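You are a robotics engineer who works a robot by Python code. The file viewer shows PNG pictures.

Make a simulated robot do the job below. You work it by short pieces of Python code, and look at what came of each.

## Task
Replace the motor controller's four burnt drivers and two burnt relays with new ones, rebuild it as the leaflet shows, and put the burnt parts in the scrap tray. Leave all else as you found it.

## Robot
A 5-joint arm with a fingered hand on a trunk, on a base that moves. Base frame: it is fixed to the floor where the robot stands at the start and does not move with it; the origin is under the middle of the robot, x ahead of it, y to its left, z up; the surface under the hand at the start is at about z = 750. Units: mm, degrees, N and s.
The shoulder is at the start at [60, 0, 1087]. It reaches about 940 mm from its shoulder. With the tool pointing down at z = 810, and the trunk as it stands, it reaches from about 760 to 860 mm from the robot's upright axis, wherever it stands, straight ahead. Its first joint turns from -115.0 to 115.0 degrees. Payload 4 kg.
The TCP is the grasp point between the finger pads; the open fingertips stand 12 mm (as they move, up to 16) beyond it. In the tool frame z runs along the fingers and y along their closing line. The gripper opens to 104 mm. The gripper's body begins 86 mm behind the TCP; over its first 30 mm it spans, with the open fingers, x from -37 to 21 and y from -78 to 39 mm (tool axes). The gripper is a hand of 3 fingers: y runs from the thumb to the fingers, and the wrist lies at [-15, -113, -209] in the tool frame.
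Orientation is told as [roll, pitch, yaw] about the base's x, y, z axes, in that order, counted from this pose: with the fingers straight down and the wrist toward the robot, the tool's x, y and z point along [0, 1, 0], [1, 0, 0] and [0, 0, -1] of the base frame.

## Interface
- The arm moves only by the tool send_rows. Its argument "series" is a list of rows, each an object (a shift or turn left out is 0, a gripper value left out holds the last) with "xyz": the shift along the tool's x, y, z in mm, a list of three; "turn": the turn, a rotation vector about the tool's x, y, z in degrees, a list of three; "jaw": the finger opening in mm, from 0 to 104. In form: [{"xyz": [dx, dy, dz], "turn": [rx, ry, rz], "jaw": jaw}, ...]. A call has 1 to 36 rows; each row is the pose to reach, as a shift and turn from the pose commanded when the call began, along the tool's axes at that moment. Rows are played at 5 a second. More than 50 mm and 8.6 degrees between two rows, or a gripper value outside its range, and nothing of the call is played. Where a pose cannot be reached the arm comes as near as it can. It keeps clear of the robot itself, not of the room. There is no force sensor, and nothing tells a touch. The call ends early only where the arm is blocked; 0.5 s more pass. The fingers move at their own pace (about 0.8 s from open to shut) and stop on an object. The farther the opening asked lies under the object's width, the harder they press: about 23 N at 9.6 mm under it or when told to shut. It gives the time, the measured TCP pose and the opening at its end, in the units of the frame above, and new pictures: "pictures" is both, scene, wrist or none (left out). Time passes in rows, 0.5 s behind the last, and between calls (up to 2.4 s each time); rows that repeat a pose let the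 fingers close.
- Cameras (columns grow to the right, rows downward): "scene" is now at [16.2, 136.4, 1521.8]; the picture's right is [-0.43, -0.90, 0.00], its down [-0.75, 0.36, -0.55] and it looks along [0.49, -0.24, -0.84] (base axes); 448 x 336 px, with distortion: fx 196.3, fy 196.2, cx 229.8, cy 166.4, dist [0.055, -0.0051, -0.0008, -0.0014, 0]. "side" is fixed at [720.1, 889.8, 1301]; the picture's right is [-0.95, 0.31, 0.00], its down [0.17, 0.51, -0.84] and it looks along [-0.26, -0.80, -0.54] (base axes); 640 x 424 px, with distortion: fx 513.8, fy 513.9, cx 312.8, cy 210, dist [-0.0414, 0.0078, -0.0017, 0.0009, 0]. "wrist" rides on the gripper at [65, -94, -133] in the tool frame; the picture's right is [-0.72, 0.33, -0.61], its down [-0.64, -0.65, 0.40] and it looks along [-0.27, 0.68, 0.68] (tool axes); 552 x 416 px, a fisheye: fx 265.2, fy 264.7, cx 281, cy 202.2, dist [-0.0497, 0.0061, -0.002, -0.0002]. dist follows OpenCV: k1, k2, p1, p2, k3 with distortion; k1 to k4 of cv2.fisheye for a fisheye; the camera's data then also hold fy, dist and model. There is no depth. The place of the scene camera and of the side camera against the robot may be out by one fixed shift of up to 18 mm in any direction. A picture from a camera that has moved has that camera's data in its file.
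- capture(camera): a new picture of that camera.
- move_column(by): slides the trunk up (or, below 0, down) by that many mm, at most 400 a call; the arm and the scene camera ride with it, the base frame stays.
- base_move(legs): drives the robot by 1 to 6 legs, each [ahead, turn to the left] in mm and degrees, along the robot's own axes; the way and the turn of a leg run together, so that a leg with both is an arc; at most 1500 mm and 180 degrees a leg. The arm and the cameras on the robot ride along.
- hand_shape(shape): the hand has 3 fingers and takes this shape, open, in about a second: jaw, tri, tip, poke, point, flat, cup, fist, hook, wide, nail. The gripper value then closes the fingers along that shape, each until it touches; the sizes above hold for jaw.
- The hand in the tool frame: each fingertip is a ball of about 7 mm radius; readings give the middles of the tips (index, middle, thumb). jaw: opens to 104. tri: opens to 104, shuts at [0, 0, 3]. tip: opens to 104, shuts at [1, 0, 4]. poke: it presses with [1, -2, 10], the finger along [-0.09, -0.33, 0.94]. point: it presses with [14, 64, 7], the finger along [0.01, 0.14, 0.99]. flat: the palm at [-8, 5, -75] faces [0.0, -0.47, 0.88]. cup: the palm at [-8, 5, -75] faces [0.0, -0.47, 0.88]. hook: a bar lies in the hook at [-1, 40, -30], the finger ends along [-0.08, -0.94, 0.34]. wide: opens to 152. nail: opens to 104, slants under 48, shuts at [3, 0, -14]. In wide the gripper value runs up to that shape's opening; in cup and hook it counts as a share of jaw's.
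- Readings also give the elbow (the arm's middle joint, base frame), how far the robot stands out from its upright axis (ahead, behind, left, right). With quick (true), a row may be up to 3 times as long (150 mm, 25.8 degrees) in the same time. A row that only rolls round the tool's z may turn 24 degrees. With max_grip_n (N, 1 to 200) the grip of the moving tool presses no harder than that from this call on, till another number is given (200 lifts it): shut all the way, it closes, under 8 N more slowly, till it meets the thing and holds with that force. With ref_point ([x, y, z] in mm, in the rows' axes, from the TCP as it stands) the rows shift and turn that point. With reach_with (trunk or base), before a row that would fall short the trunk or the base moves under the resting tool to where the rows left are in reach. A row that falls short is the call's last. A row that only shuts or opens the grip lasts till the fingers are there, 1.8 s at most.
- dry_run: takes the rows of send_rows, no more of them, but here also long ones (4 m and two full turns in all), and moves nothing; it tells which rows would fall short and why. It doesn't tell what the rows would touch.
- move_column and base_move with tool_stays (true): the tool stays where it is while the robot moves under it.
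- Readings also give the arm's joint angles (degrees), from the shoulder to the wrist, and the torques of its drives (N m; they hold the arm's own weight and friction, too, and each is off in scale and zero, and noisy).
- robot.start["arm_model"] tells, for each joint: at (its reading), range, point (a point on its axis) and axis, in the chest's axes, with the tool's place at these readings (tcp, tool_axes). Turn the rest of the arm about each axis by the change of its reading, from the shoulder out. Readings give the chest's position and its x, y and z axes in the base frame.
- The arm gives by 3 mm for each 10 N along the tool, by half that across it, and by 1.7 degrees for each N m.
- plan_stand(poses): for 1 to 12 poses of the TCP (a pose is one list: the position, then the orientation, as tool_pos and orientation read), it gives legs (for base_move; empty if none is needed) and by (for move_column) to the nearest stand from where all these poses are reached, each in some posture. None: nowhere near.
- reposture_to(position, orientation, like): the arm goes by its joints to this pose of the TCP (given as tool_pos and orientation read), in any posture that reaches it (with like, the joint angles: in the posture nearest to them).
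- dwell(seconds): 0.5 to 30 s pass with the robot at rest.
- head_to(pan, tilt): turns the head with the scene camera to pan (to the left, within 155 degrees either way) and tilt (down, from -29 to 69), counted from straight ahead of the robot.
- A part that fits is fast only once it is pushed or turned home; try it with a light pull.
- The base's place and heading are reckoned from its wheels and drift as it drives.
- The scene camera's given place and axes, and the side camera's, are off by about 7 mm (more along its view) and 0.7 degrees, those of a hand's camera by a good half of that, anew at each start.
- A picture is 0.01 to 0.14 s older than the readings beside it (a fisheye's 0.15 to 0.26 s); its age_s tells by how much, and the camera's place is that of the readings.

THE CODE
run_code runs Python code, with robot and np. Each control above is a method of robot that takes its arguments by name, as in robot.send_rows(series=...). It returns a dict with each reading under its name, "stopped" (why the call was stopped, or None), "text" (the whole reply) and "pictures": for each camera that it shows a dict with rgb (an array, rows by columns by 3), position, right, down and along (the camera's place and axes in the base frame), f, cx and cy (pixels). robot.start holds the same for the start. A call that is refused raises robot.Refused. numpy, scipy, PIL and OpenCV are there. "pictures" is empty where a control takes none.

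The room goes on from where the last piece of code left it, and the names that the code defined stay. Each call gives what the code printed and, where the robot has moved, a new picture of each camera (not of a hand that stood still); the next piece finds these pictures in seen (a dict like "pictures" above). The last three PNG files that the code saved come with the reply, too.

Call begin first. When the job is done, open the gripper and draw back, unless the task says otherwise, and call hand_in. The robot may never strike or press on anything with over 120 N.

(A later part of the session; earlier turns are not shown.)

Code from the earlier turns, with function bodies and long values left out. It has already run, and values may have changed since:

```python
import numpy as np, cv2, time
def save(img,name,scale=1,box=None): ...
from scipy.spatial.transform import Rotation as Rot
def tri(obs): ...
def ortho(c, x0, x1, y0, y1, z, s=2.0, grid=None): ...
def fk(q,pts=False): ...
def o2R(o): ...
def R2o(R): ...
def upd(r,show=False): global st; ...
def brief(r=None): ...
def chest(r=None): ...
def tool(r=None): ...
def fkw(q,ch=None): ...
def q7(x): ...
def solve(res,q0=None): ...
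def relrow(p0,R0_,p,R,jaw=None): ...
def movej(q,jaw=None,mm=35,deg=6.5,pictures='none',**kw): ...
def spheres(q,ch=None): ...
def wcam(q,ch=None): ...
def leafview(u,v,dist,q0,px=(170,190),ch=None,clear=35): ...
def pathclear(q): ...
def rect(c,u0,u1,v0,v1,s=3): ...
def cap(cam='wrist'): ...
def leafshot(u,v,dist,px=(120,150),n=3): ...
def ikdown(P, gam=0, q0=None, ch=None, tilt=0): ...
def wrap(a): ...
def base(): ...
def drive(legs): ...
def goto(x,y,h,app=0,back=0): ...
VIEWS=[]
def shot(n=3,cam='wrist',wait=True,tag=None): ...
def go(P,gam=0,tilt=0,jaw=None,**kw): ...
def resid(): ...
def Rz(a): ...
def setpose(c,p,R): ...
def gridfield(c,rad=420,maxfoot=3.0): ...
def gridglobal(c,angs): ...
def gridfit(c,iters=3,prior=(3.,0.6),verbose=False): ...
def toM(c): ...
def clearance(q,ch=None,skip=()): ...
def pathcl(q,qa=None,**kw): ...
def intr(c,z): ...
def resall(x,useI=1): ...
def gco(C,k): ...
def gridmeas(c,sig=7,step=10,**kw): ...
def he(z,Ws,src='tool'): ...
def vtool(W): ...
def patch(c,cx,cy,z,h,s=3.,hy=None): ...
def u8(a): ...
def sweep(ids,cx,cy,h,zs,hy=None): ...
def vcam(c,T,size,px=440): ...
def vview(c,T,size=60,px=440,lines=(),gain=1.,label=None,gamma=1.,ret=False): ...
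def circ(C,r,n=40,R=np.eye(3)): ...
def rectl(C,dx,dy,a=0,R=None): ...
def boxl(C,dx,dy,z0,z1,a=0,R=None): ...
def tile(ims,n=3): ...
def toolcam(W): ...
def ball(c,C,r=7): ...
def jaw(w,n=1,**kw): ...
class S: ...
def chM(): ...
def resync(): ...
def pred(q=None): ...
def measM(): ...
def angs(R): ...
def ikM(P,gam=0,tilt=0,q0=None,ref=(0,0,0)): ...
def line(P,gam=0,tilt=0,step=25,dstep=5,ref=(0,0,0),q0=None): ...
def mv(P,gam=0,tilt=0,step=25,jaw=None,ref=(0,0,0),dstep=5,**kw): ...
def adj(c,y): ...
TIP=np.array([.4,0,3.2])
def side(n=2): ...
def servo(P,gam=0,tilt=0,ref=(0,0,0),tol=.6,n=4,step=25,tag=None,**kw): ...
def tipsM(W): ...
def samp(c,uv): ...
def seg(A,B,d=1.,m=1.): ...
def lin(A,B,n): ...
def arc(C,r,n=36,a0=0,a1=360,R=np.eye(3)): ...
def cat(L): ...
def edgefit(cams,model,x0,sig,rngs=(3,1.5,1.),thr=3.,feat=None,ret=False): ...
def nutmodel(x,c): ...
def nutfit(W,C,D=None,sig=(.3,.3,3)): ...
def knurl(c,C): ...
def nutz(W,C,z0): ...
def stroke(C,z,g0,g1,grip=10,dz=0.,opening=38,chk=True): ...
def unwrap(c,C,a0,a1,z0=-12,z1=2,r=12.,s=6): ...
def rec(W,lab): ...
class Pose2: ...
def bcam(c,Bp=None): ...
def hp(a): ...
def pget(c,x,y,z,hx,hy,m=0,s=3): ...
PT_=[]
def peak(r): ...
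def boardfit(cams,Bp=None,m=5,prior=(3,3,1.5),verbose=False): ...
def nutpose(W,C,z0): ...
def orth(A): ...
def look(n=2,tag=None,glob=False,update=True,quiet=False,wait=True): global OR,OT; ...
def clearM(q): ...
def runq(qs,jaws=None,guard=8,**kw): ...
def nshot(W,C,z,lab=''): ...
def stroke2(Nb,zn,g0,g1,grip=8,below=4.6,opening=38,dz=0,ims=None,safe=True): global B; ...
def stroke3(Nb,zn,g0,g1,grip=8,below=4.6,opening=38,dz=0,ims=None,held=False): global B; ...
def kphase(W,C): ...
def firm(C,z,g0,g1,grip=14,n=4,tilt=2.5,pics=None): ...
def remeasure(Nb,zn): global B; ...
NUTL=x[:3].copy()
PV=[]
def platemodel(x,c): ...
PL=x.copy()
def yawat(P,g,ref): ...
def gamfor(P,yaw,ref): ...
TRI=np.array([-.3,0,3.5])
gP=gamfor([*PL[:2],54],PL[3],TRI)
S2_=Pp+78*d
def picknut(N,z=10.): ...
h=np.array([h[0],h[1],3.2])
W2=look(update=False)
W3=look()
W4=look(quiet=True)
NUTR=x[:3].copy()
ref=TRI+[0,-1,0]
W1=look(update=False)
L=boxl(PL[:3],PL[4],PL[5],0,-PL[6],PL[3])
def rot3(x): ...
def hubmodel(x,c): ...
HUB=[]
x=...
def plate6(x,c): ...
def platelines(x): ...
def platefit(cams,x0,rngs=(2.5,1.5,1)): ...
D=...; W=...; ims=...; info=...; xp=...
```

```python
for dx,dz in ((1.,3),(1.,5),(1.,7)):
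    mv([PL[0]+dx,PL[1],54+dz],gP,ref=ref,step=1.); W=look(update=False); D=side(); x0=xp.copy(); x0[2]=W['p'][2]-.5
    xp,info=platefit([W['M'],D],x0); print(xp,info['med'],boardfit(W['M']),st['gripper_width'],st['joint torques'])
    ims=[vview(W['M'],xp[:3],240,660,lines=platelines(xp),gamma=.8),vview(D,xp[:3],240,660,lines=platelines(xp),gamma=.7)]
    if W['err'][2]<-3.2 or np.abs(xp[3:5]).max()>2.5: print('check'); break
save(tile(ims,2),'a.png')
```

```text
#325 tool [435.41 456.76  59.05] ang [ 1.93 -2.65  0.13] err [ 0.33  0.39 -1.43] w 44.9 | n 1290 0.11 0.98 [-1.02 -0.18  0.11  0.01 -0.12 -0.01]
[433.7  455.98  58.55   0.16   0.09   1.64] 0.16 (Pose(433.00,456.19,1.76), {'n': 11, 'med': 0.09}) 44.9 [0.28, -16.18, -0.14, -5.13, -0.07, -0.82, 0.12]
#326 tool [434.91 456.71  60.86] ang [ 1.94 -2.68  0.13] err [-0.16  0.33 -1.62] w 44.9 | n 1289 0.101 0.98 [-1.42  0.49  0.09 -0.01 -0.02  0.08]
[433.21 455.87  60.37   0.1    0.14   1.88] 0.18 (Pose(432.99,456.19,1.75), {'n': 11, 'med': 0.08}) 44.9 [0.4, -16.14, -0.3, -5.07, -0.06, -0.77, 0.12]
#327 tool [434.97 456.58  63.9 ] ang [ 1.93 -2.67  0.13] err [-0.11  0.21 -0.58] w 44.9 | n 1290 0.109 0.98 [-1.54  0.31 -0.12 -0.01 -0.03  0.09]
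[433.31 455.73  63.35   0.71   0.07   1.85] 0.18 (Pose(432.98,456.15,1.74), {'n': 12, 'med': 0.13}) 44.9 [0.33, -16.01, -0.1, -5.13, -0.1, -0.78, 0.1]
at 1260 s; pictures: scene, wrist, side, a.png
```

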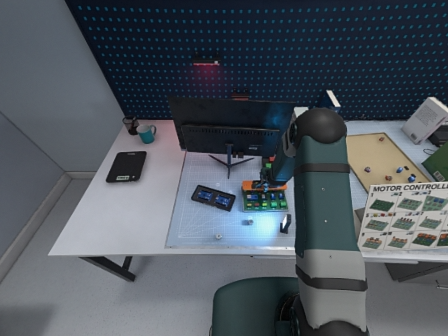

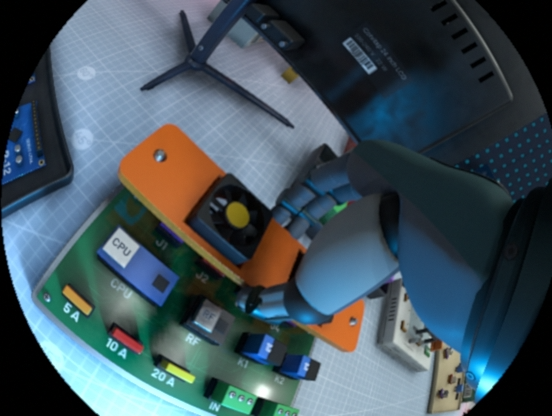

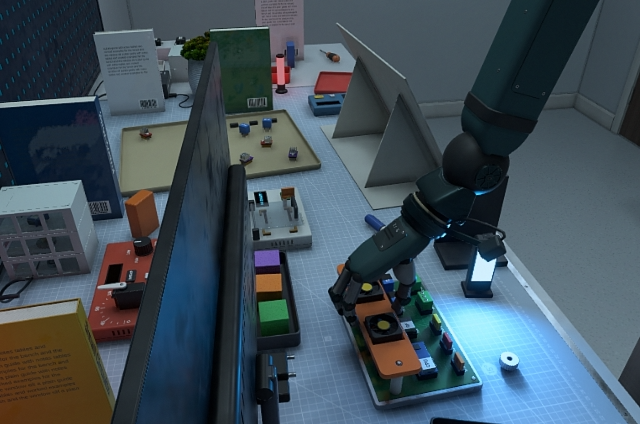

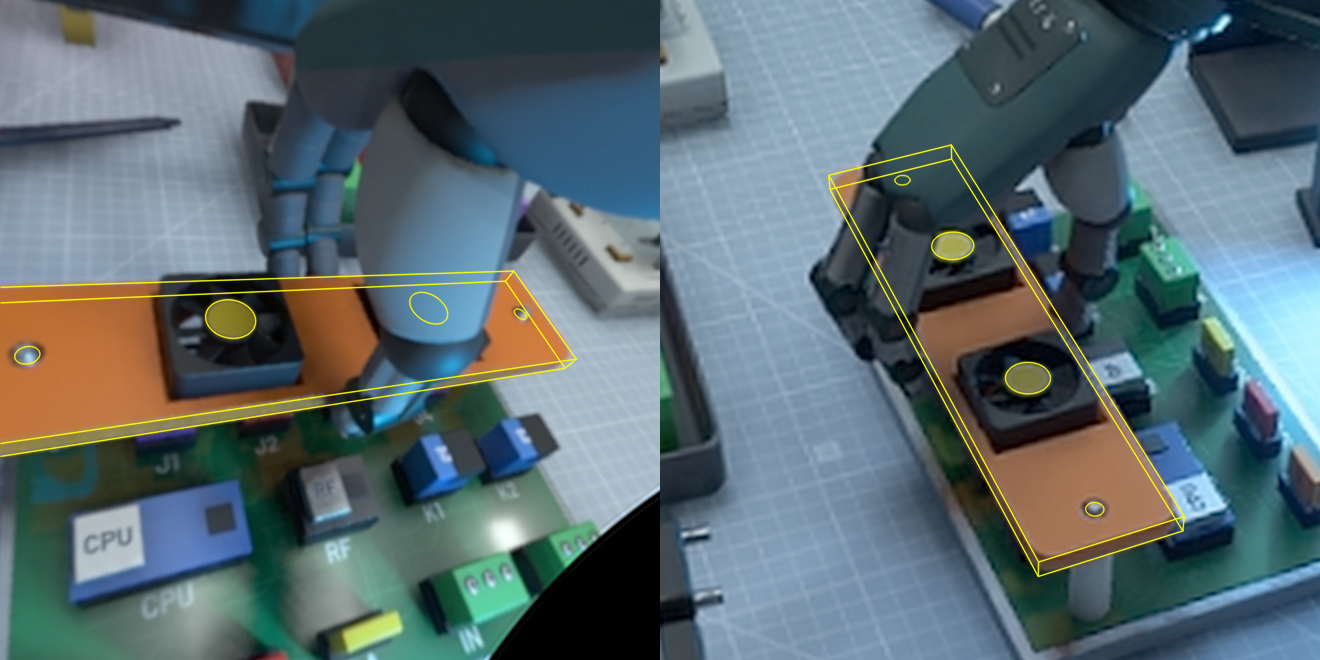

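```python
for dx,dz in ((1.,11),(1.,15),(1.,20),(1.,27)):
    mv([PL[0]+dx,PL[1],54+dz],gP,ref=ref,step=1.2); W=look(update=False); D=side(); x0=xp.copy(); x0[2]=W['p'][2]-.5
    xp,info=platefit([W['M'],D],x0); print(xp,info['med'],boardfit(W['M']),st['gripper_width'])
    ims=[vview(W['M'],xp[:3],240,660,lines=platelines(xp),gamma=.8),vview(D,xp[:3],240,660,lines=platelines(xp),gamma=.7)]
    if W['err'][2]<-3.2 or np.abs(xp[3:5]).max()>2.5: print('check'); break
save(tile(ims,2),'a.png')
```

```text
#328 tool [434.7  456.39  67.1 ] ang [ 1.94 -2.68  0.13] err [-0.38  0.02 -1.38] w 44.9 | n 1306 0.112 0.98 [-1.31  0.27  0.13  0.05 -0.03  0.01]
[433.06 455.52  66.6    0.03   0.09   1.97] 0.16 (Pose(433.02,456.11,1.72), {'n': 12, 'med': 0.13}) 44.9
#329 tool [434.59 456.64  72.01] ang [ 1.95 -2.67  0.14] err [-0.49  0.27 -0.47] w 44.9 | n 1297 0.114 0.98 [-1.29  0.41 -0.01 -0.01 -0.04  0.1 ]
[432.98 455.76  71.39   0.21   0.12   1.99] 0.14 (Pose(433.01,456.12,1.73), {'n': 12, 'med': 0.13}) 44.9
#330 tool [434.17 456.7   76.33] ang [ 1.96 -2.67  0.13] err [-0.91  0.33 -1.15] w 44.4 | n 1311 0.1 0.98 [-1.61  0.53 -0.1   0.05 -0.03  0.03]
[432.45 456.02  75.6    0.35  -0.15   1.59] 0.16 (Pose(433.01,456.13,1.73), {'n': 12, 'med': 0.09}) 44.4
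#331 tool [434.41 455.87  83.56] ang [ 1.93 -2.71  0.12] err [-0.67 -0.5  -0.92] w 44.4 | n 1304 0.108 0.98 [-0.9  -0.18  0.22  0.01 -0.12  0.01]
[432.73 455.18  82.83   0.28  -0.14   1.56] 0.18 (Pose(433.02,456.12,1.72), {'n': 12, 'med': 0.09}) 44.4
at 1268 s; pictures: scene, wrist, side, a.png
```

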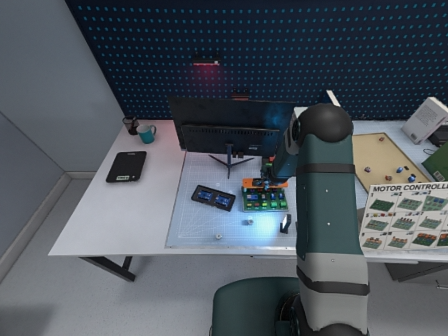

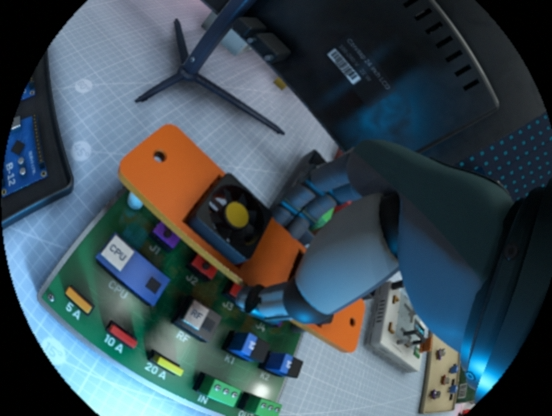

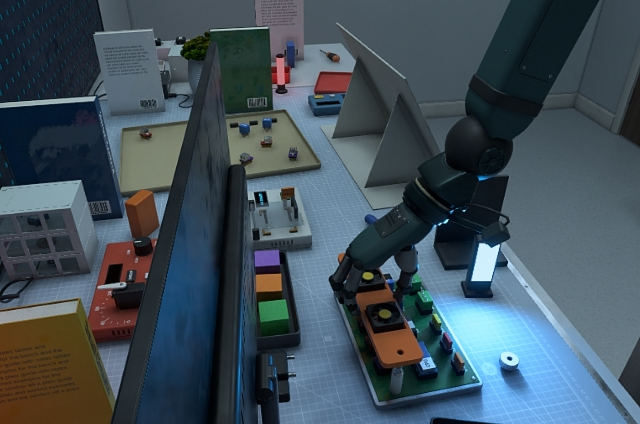

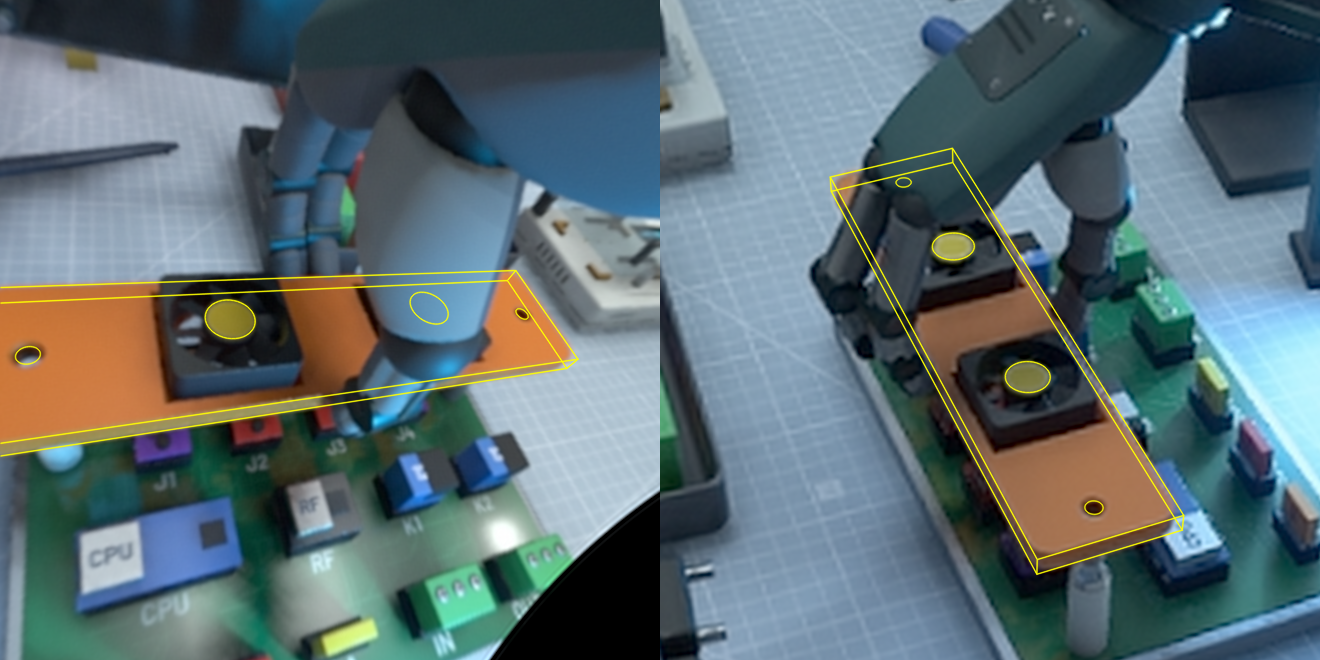

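```python
hP=W['R'].T@(xp[:3]-W['p']); RP=W['R'].T@rot3(xp[3:6]); print(hP)
def inhand(W,h,Rh): 
    R=W['R']@Rh; return np.r_[W['p']+W['R']@h,Rot.from_matrix(R).as_euler('xyz',degrees=True)]
Pp=(NUTL+NUTR)/2; print(Pp,np.degrees(np.arctan2(-(NUTR-NUTL)[0],(NUTR-NUTL)[1])))
mv([433,456,95],gP,ref=hP,step=5); mv([340,560,95],gP,ref=hP,step=12); mv([*Pp[:2],60],gP,ref=hP,step=12)
W=servo(np.array([*Pp[:2],28.]),gP,ref=hP,step=6,tol=.7); xp,info=platefit([W['M']],inhand(W,hP,RP)); print(xp,info['med'],inhand(W,hP,RP))
save(vview(W['M'],xp[:3],260,800,lines=platelines(xp)+[circ(NUTL,12),circ(NUTR,12)],gamma=.9),'a.png')
```

```text
[-0.6  -1.7   0.76]
[231.36 601.77  13.64] 24.133016218587098
#333 servo [231.36 601.77  28.  ] e [-0.26 -0.08 -0.55] ang [24.61 -2.66  0.09] it 2 w 44.7 n 682 0.98
[231.21 601.45  26.64  -0.37  -0.03  24.84] 0.14 [231.1  601.69  27.45   0.33  -0.11  24.24]
at 1277 s; pictures: scene, wrist, side, a.png
```

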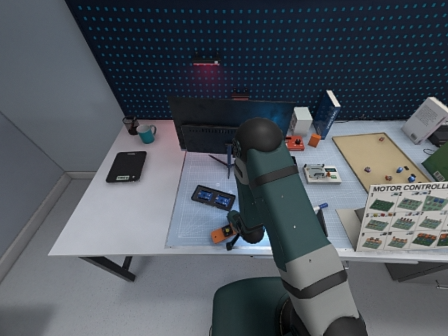

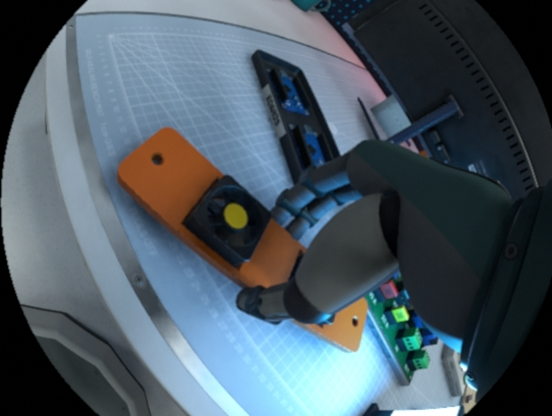

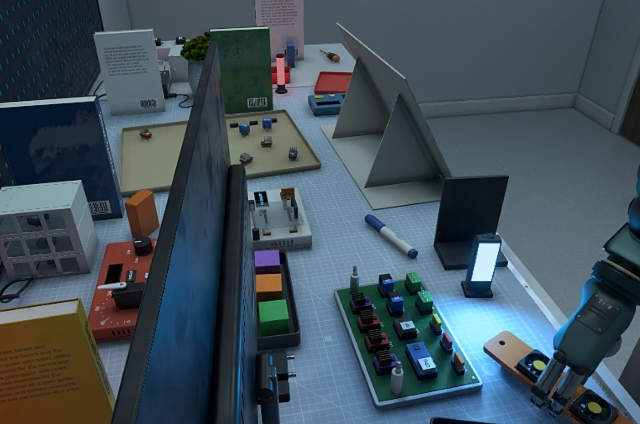

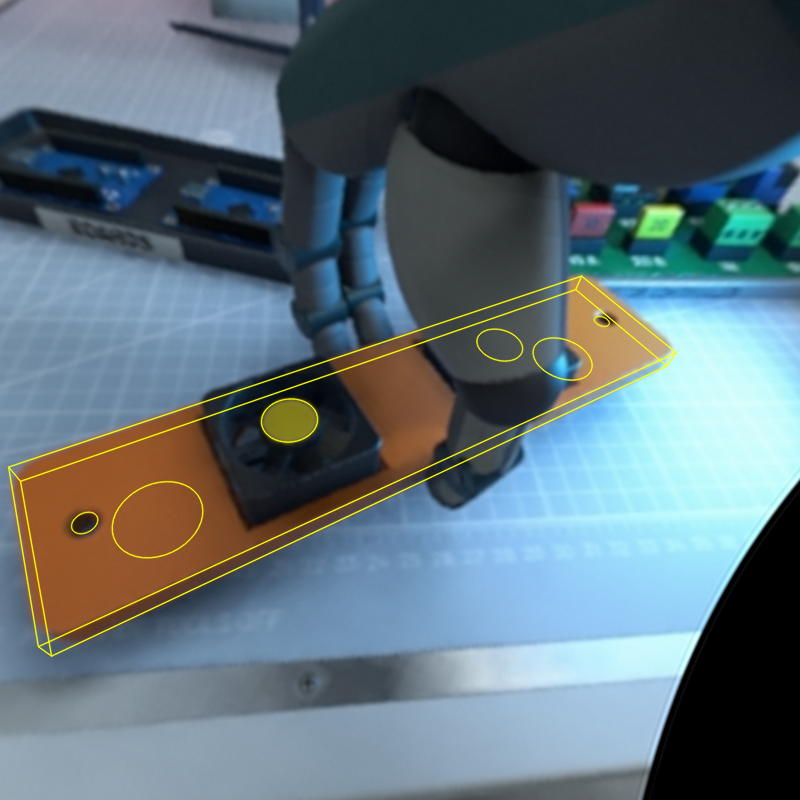

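```python
mv([*Pp[:2],20.3],gP,ref=hP,step=1.5); W1=look(update=False); print(inhand(W1,hP,RP))
jaw(66,max_grip_n=6); W2=look(update=False)
mv([*Pp[:2],60],gP,ref=hP,step=6); W3=look()
mv([290,540,110],0,ref=TRI); W4=look()
xp,info=platefit([W2['M'],W3['M'],W4['M']],inhand(W1,hP,RP)); print(xp,info); PLPARK=xp.copy()
mv([380,470,130],0,ref=TRI); upd(robot.hand_shape(shape='tip')); jaw(20)
SV=[]
for P_,g,ti in [((470,430,95),0,0),((480,370,95),0,0),((480,330,90),15,0),((430,390,85),-30,0),((500,440,85),0,20),((500,480,90),20,0),((470,450,100),0,-20)]:
    mv(P_,g,ti,ref=TIP); SV.append(look(quiet=True,n=3))
B,bi=boardfit([w['M'] for w in SV]); print(B,bi)
save(vview(W4['M'],xp[:3],260,700,lines=platelines(xp)),'b.png')
save(tile([vview(w['M'],B([-15,0,30]),210,660,gamma=.75,label=w['id']) for w in (SV[0],SV[2],SV[3],SV[4])],2),'a.png')
```

```text
#334 tool [233.09 603.3   21.92] ang [24.61 -2.65  0.08] err [0.45 0.24 0.89] w 44.6 | n 686 0.102 0.97 [-0.66  0.24  0.21  0.04 -0.07  0.06]
[231.81 602.02  21.19   0.35  -0.11  24.24]
#335 tool [233.13 603.36  20.83] ang [24.63 -2.64  0.08] err [ 0.48  0.31 -0.2 ] w 68.3 | n 687 0.119 0.97 [-0.73  0.23  0.05  0.    0.03  0.08]
#336 tool [233.11 602.36  60.65] ang [24.57 -2.73  0.07] err [ 0.47 -0.69 -0.07] w 68.3 | n 784 0.116 0.97 [-1.12 -0.02  0.03 -0.02  0.03  0.04]
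#337 tool [291.2  541.06 114.51] ang [ 9.92 -0.31 -0.22] err [1.25 0.76 1.01] w 68.3 | n 1469 0.123 0.97 [-1.44 -0.06  0.09 -0.01  0.01 -0.01]
[231.61 601.51  21.56   0.02   0.12  24.65] {'n': 575, 'of': 714, 'med': 0.21, 'sd': array([0.03, 0.04, 0.06, 0.04, 0.12, 0.03])}
Pose(433.00,456.05,1.56) {'n': 33, 'med': 0.23}
at 1307 s; pictures: scene, wrist, side, b.png, a.png
```

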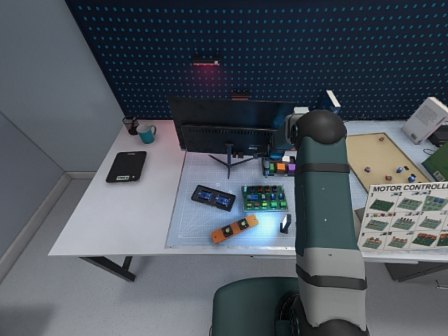

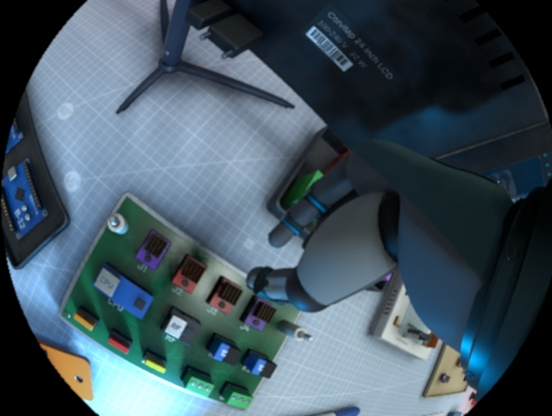

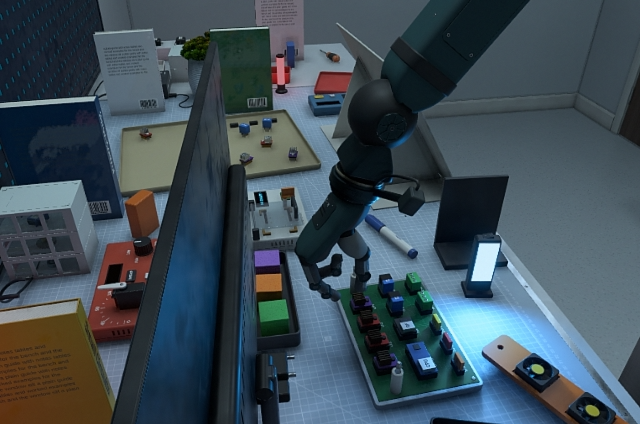

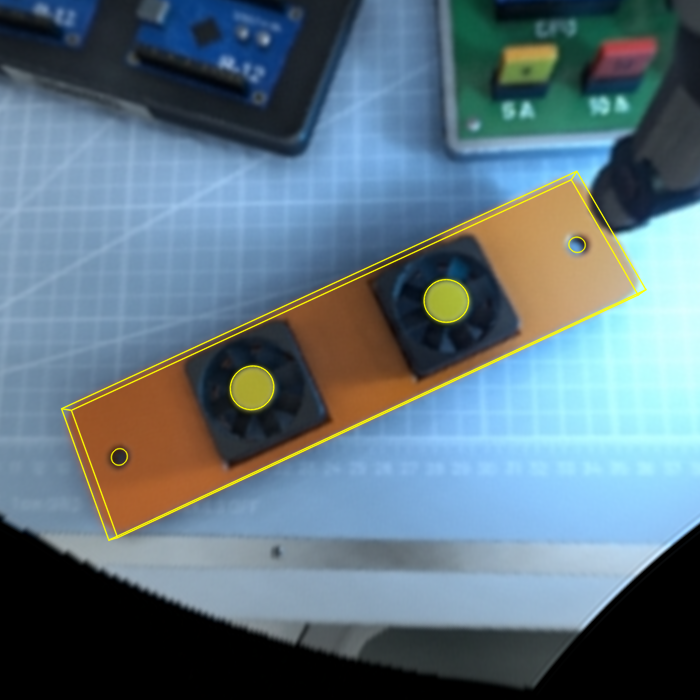

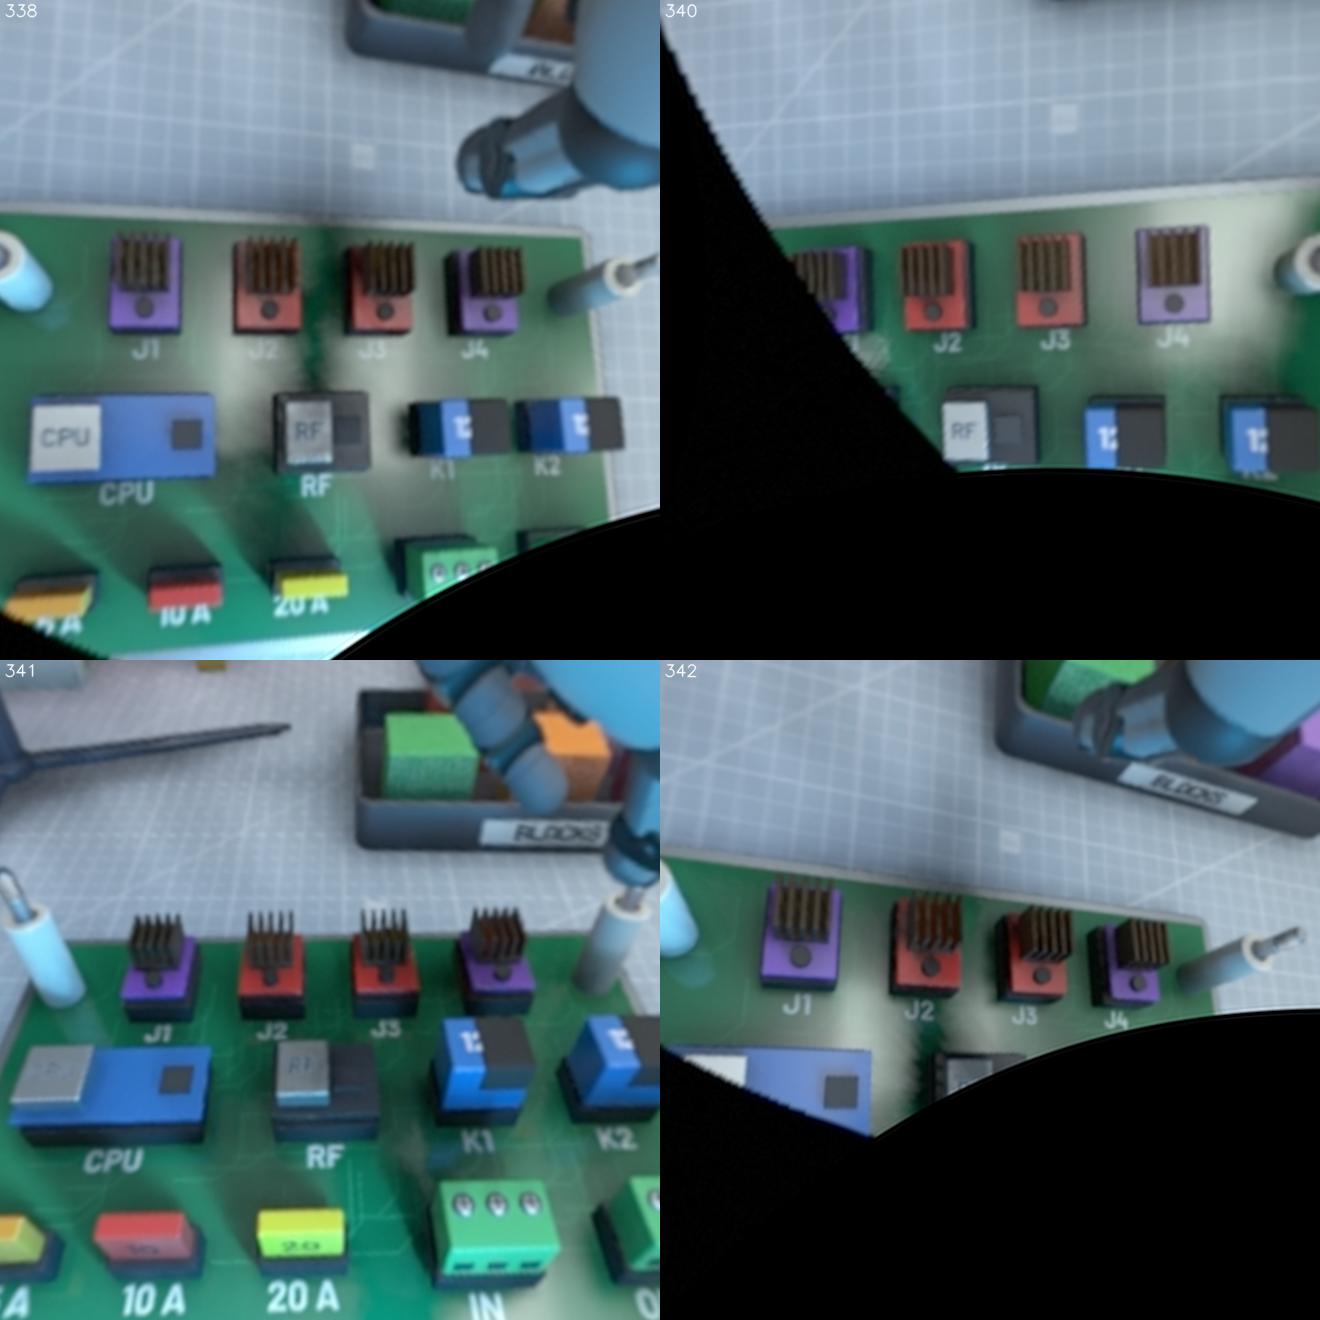

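```python
for w in SV: print(w['id'],*boardfit(w['M']),w['info']['n'])
SB=[bcam(w['M']) for w in SV]
print('pot J2',sweep([w['id'] for w in SV],*B([-8,19,0])[:2],6,np.arange(20,40,.25)))
print('sink J2',sweep([w['id'] for w in SV],*B([4,19,0])[:2],7,np.arange(30,50,.25)))
ims=[u8(255*(np.clip(patch(SB[i],0,y,z,22,10,22),0,255)/255)**.7) for i,y,z in ((0,56,28.5),(1,19,28.5),(2,-56,28.5),(3,19,28.5),(0,56,42),(2,-56,42))]
for im in ims:
    for k in range(0,440,50): cv2.line(im,(0,k+20),(8,k+20),(255,255,0),1); cv2.line(im,(k+20,0),(k+20,8),(255,255,0),1)
save(tile(ims),'a.png')
save(tile([vview(SB[3],[0,19,28],50,gamma=.6),vview(SB[3],[-45,-42,30],50,gamma=.6),vview(bcam(side(3)),[0,56,28],60,gamma=.6),vview(SB[0],[0,-56,28],50,gamma=.6),vview(SB[4],[0,-19,28],50,gamma=.6),vview(SB[5],[0,19,28],50,gamma=.6)]),'b.png')
```

```text
338 Pose(432.76,456.28,1.87) {'n': 7, 'med': 0.1} 1480
339 Pose(432.47,456.43,1.86) {'n': 4, 'med': 0.17} 1220
340 Pose(433.00,456.05,1.56) {'n': 1} 942
341 Pose(433.13,456.11,1.61) {'n': 14, 'med': 0.08} 960
342 Pose(433.00,456.05,1.56) {'n': 1} 1111
343 Pose(433.00,456.05,1.56) {'n': 1} 1122
344 Pose(432.36,456.59,1.89) {'n': 5, 'med': 0.17} 1404
pot J2 (28.25, 0.85)
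sink J2 (39.75, 0.31)
at 1307 s; pictures: a.png, b.png
```

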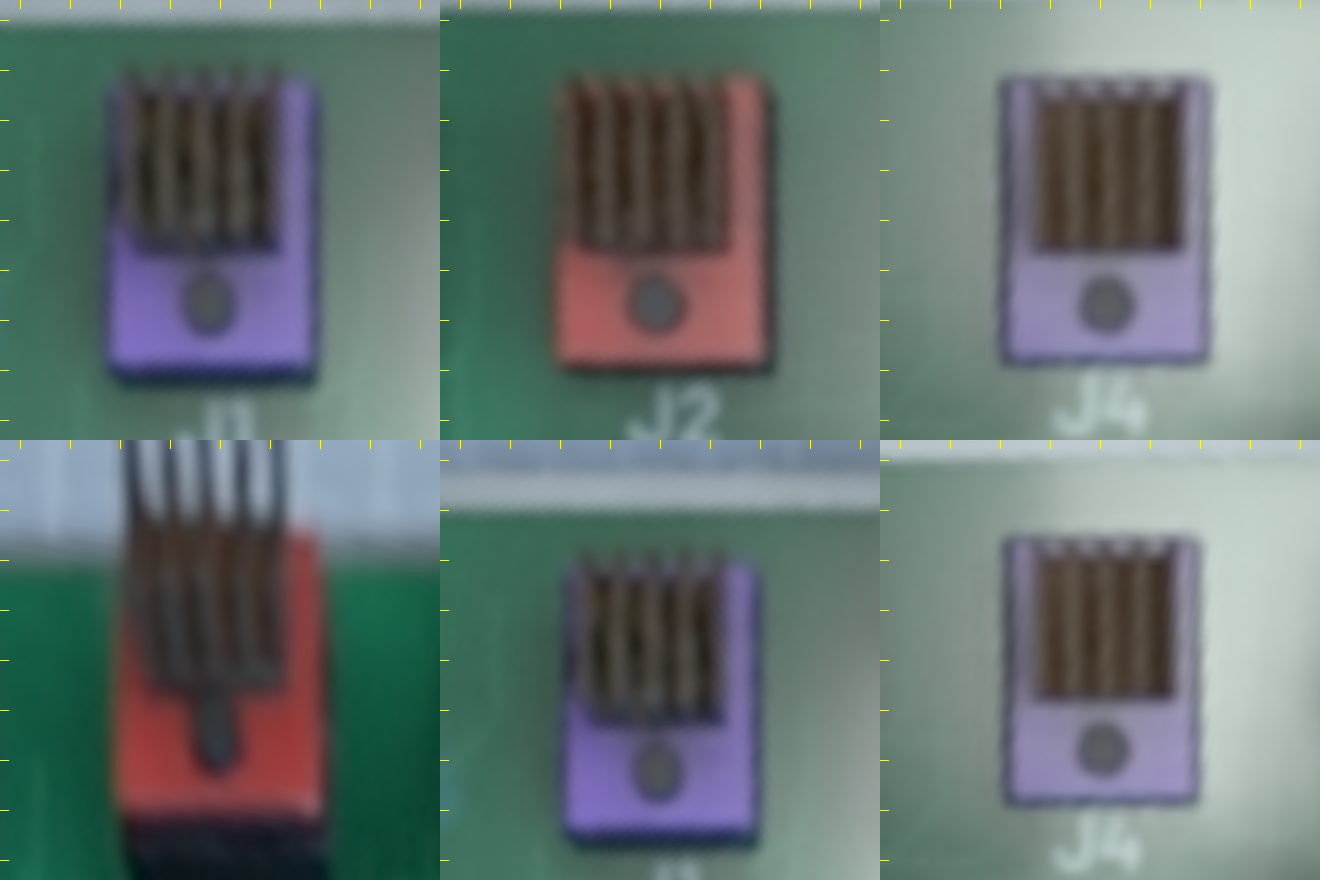

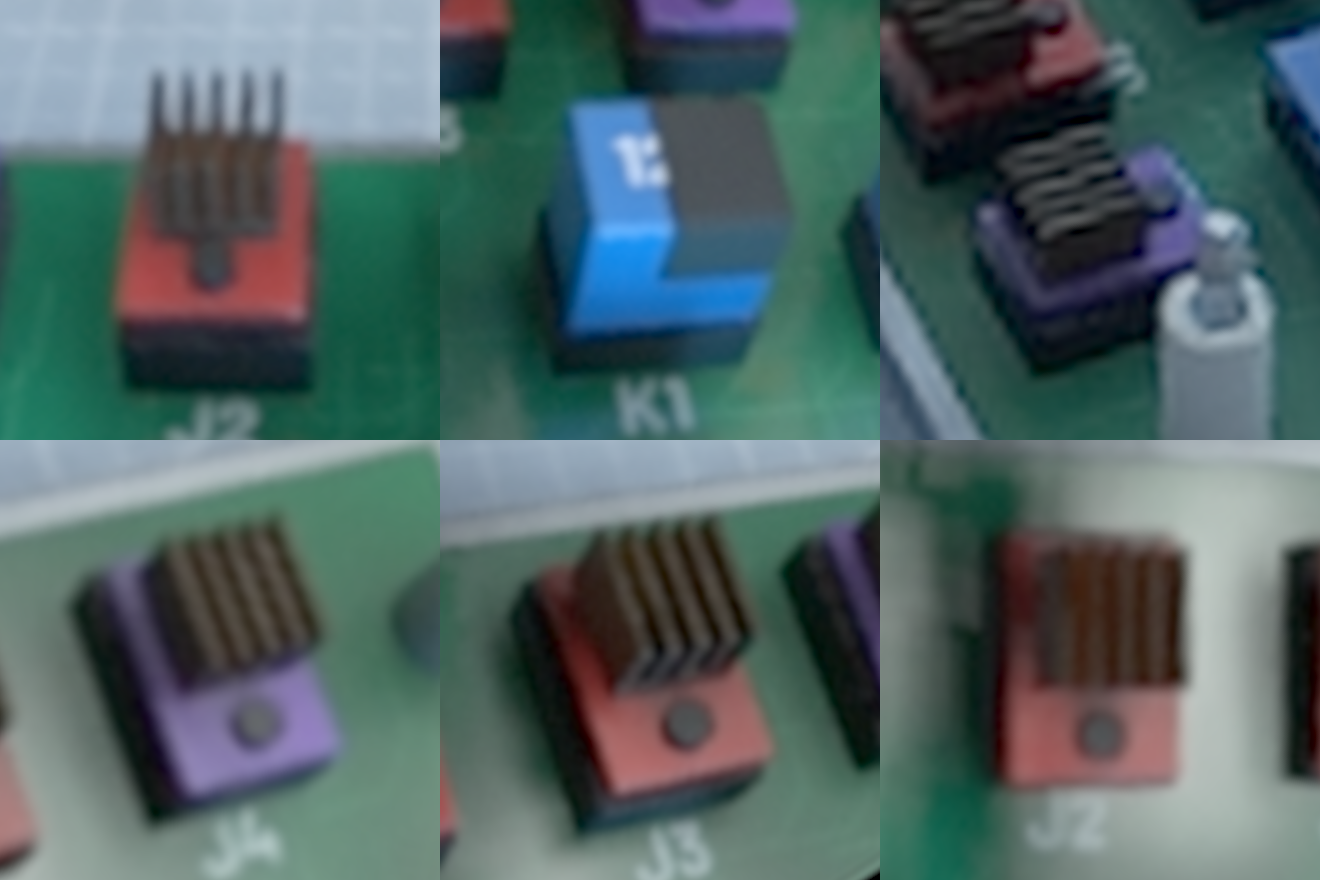

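```python
B=Pose2(433.0,456.14,1.72)
SB=[bcam(w['M']) for w in SV]+[bcam(VIEWS[i]['M']) for i in (337,)]
def rectedges(C,dx,dy,R,n=10,which='fblr',m=1.5):
    a,b=dx/2,dy/2; f=lambda u,v:np.array(C)+R@[u,v,0]; L=[]
    if 'f' in which: L.append(lin(f(-a,-b+m),f(-a,b-m),n))
    if 'b' in which: L.append(lin(f(a,-b+m),f(a,b-m),n))
    if 'l' in which: L.append(lin(f(-a+m,b),f(a-m,b),n))
    if 'r' in which: L.append(lin(f(-a+m,-b),f(a-m,-b),n))
    return L
# joint fit of the four drivers: x0,y0,pitch,angle,z,dx,dy, pot x, pot z, pot r
def m4(x,c):
    L=[]; R=Rz(x[3])
    for k in range(4):
        C=np.array([x[0],x[1],x[4]])+R@[0,(1.5-k)*x[2],0]; f=lambda u,v,w=0:C+R@[u,v,w]; a,b=x[5]/2,x[6]/2
        L+=[lin(f(-a,-b+1.5),f(-a,b-1.5),10),lin(f(-a+1.5,b),f(-2,b),8),lin(f(-a+1.5,-b),f(-2,-b),8),lin(f(a,-b+1),f(a,b-1),8),arc(f(x[7],0,x[8]),x[9],12)]
    return cat(L)
x,info=edgefit(SB,m4,[.3,0,37.8,0,26.5,28,20,-8.4,2.5,2.7],[2,2,1,1,3,2,2,2,2,1],rngs=(2,1.2,1,.8)); print(x,info); X4=x.copy()
def mk(x,c):
    R=Rz(x[3]); L=[]
    for s in (.5,-.5): L+=rectedges(np.array([x[0],x[1],x[4]])+R@[0,s*x[2],0],x[5],x[6],R)
    return cat(L)
cams=SB+[bcam(w['M']) for w in PV]
x,info=edgefit(cams,mk,[-47,-61.5,39,0,43.5,18,22],[2,2,1,.3,3,2,2],rngs=(3,2,1.2,1)); print(x,info); XK=x.copy()
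def msp(x,c): return cat([arc([x[0],x[1],x[4]],x[5],24),arc([x[2],x[3],x[4]],x[5],24)])
x,info=edgefit(SB,msp,[0,93.7,0,-93.7,50.5,6],[2,2,2,2,2,1],rngs=(2,1.2,1)); print(x,info)
L=[circ([x[0],x[1],x[4]],x[5]),circ([x[2],x[3],x[4]],x[5])]
for k in range(4):
    C=np.array([X4[0],X4[1],X4[4]])+Rz(X4[3])@[0,(1.5-k)*X4[2],0]; L+=[rectl(C,X4[5],X4[6],X4[3]),rectl(C+[4.2,0,13],14.4,14.4),circ(C+[X4[7],0,X4[8]],X4[9])]
for s in (.5,-.5): L+=boxl([XK[0],XK[1]+s*XK[2],XK[4]],XK[5],XK[6],0,-20,XK[3])
save(tile([vview(SB[i],[-20,-45,30],125,660,lines=L,gamma=.7) for i in (0,2,3,6)],2),'a.png')
```

```text
[ 0.42 -0.01 38.06 -0.01 26.99 28.6  20.17 -9.01  1.54  3.06] {'n': 1108, 'of': 1472, 'med': 0.21, 'sd': array([0.03, 0.02, 0.02, 0.03, 0.07, 0.05, 0.04, 0.05, 0.11, 0.03])}
[-47.09 -61.82  39.8    0.21  42.79  16.91  21.71] {'n': 752, 'of': 960, 'med': 0.18, 'sd': array([0.03, 0.03, 0.04, 0.07, 0.06, 0.06, 0.04])}
[ -0.15  92.96  -0.32 -92.82  52.73   6.95] {'n': 204, 'of': 384, 'med': 0.33, 'sd': array([0.07, 0.07, 0.07, 0.09, 0.11, 0.03])}
at 1307 s; pictures: a.png
```

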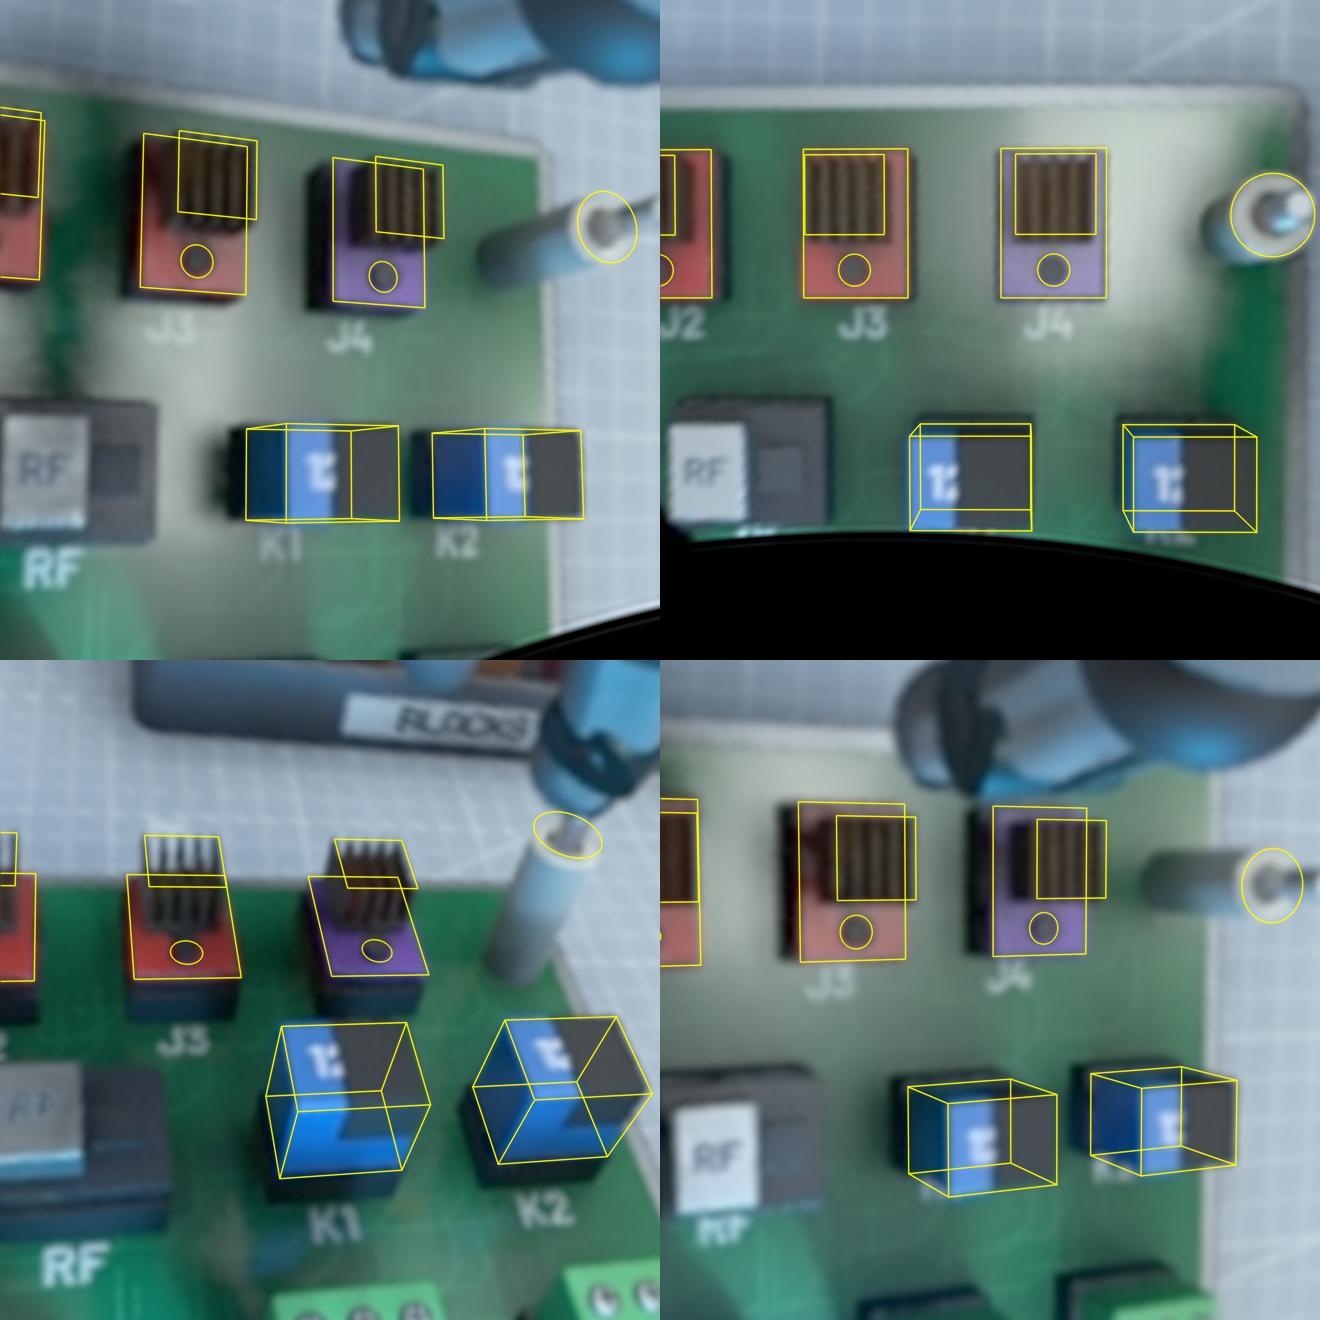

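```python
JP=[np.array([.42,y,27.]) for y in (57.08,19.02,-19.04,-57.10)]; KP=[np.array([-47.1,y,42.8]) for y in (-41.85,-81.65)]
def addpatch(nm,x,y,z,hx,hy,cams):
    A=np.array([pget(c,x,y,z,hx,hy) for c in cams]); F=A.reshape(len(A),-1); F=F-F.mean(1)[:,None]; F/=np.linalg.norm(F,axis=1)[:,None]+1e-9
    C=F@F.T; sc=np.sort(C,1)[:,-4:-1].mean(1); good=np.argsort(sc)[-4:]; print(nm,np.round(sc[good],2),good)
    PT_.append((nm,x,y,hx,hy,z,F[good].mean(0).reshape(A.shape[1:]).astype(np.float32)))
for k in range(4): addpatch('J%d'%(k+1),-20.5,JP[k][1],14.1,4,6,SB)
for w in SV: print(w['id'],*boardfit(w['M']))
mv([420,420,110],0,ref=TRI); upd(robot.hand_shape(shape='tri')); jaw(29); print(st['fingertips'])
TRI=np.array([-.2,-1.5,3.5])
K=B(KP[0]); g=-5
mv([*K[:2],62],g,ref=TRI,step=15); W=look(); B,bi=boardfit(W['M']); print(B,bi); K=B(KP[0])
W=servo(np.array([*K[:2],37.]),g,ref=TRI,step=5,tol=.5)
jaw(0,max_grip_n=6); jaw(0,max_grip_n=14); W1=look(update=False); print(st['fingertips'],B.inv(np.array(tipsM(W1)))-KP[0]); D=side()
L=boxl(K,16.7,21.5,0,-19.4,B.a)
save(tile([vview(w['M'],K-[0,0,10],60,440,lines=L,gamma=.7) for w in (W,W1)]+[vview(D,K,70,440,lines=L,gamma=.6)],3),'a.png')
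```

```text
J1 [0.93 0.93 0.94 0.95] [3 6 1 0]
J2 [0.89 0.92 0.94 0.95] [5 2 6 1]
J3 [0.92 0.93 0.94 0.94] [1 6 5 3]
J4 [0.94 0.95 0.95 0.96] [2 0 6 5]
338 Pose(432.83,456.16,1.84) {'n': 10, 'med': 0.12}
339 Pose(432.87,456.17,1.68) {'n': 8, 'med': 0.07}
340 Pose(432.91,456.18,1.78) {'n': 4, 'med': 0.05}
341 Pose(433.11,456.12,1.61) {'n': 17, 'med': 0.07}
342 Pose(432.94,455.98,1.59) {'n': 5, 'med': 0.03}
343 Pose(432.94,456.12,1.61) {'n': 5, 'med': 0.05}
344 Pose(432.91,456.12,1.70) {'n': 9, 'med': 0.17}
[[9.5, 23.1, 4.0], [-8.3, 22.4, 3.6], [0.0, -22.8, 3.5]]
#345 tool [387.31 414.31  64.31] ang [ 0.39 -5.16  0.21] err [-1.36  0.9  -1.16] w 27.9 | n 1309 0.119 0.96 [-0.92  0.14 -0.19 -0.01 -0.12 -0.02]
Pose(432.94,456.02,1.58) {'n': 17, 'med': 0.07}
#346 servo [387.01 412.89  37.  ] e [0.48 0.38 0.11] ang [ 0.05 -4.92 -0.2 ] it 1 w 27.9 n 1089 0.95
#347 tool [389.13 413.49  40.2 ] ang [ 0.03 -4.92 -0.2 ] err [ 0.12 -0.28 -0.37] w 10.9 | n 1080 0.126 0.94 [-1.08  0.2  -0.08  0.01  0.   -0.05]
[[9.2, 10.6, 4.6], [-7.7, 12.7, 3.8], [0.9, -15.0, 2.9]] [[ 12.95   9.02  -8.01]
 [ 14.6   -7.8   -5.77]
 [-12.85   1.6   -5.51]]
at 1318 s; pictures: scene, wrist, side, a.png
```

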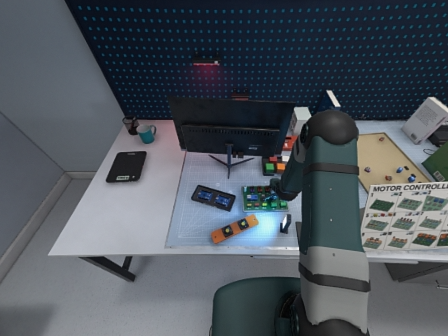

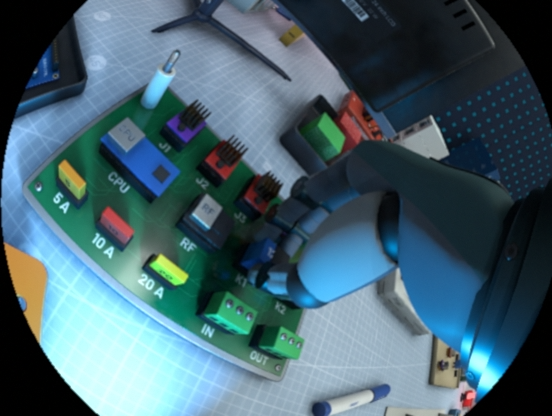

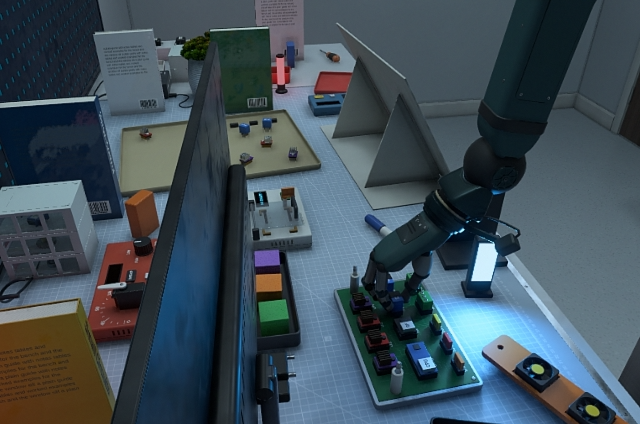

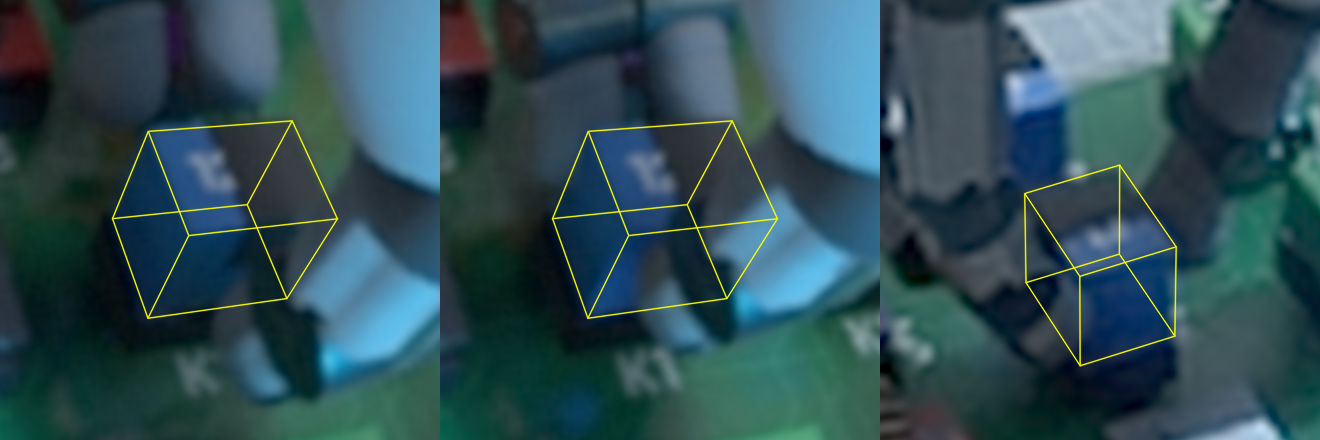

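```python
def pull(P,g,ref,dzs,lim=-6,pics=None,size=60):
    for dz in dzs:
        mv([P[0],P[1],P[2]+dz],g,ref=ref,step=1.2); W=look(update=False,quiet=True,n=1); print(dz,'err',W['err'],'w',st['gripper_width'],np.array(st['fingertips'])[:,2],*boardfit(W['M']))
        if pics is not None: pics.append(vview(W['M'],np.array(P)-[0,0,4],size,330,gamma=.65,label=dz))
        if W['err'][2]<lim: print('stuck'); return False
    return True
ims=[]; pull([*K[:2],37.],g,TRI,(1.5,3,4.5,6,9,14),pics=ims); D=side()
ims+=[vview(D,K,70,330,gamma=.6)]
save(tile(ims,4),'a.png')
```

```text
1.5 err [ 0.59 -0.68 -0.96] w 10.5 [4.3 3.8 3.2] Pose(432.98,456.08,1.61) {'n': 16, 'med': 0.06}
3 err [ 0.81 -1.15 -2.11] w 10.4 [4.3 3.8 3.2] Pose(433.01,456.10,1.62) {'n': 16, 'med': 0.06}
4.5 err [ 0.78 -1.03 -1.69] w 10.4 [4.3 3.8 3.2] Pose(433.00,456.10,1.62) {'n': 16, 'med': 0.06}
6 err [ 1.55 -1.21  0.94] w 10.5 [4.3 3.8 3.2] Pose(433.02,456.11,1.64) {'n': 17, 'med': 0.08}
9 err [ 0.63 -1.94  0.5 ] w 10.4 [4.3 3.8 3.2] Pose(432.99,456.09,1.62) {'n': 17, 'med': 0.07}
14 err [-0.09 -1.27  0.91] w 10.4 [4.3 3.8 3.2] Pose(433.02,456.07,1.63) {'n': 17, 'med': 0.07}
at 1326 s; pictures: scene, wrist, side, a.png
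```

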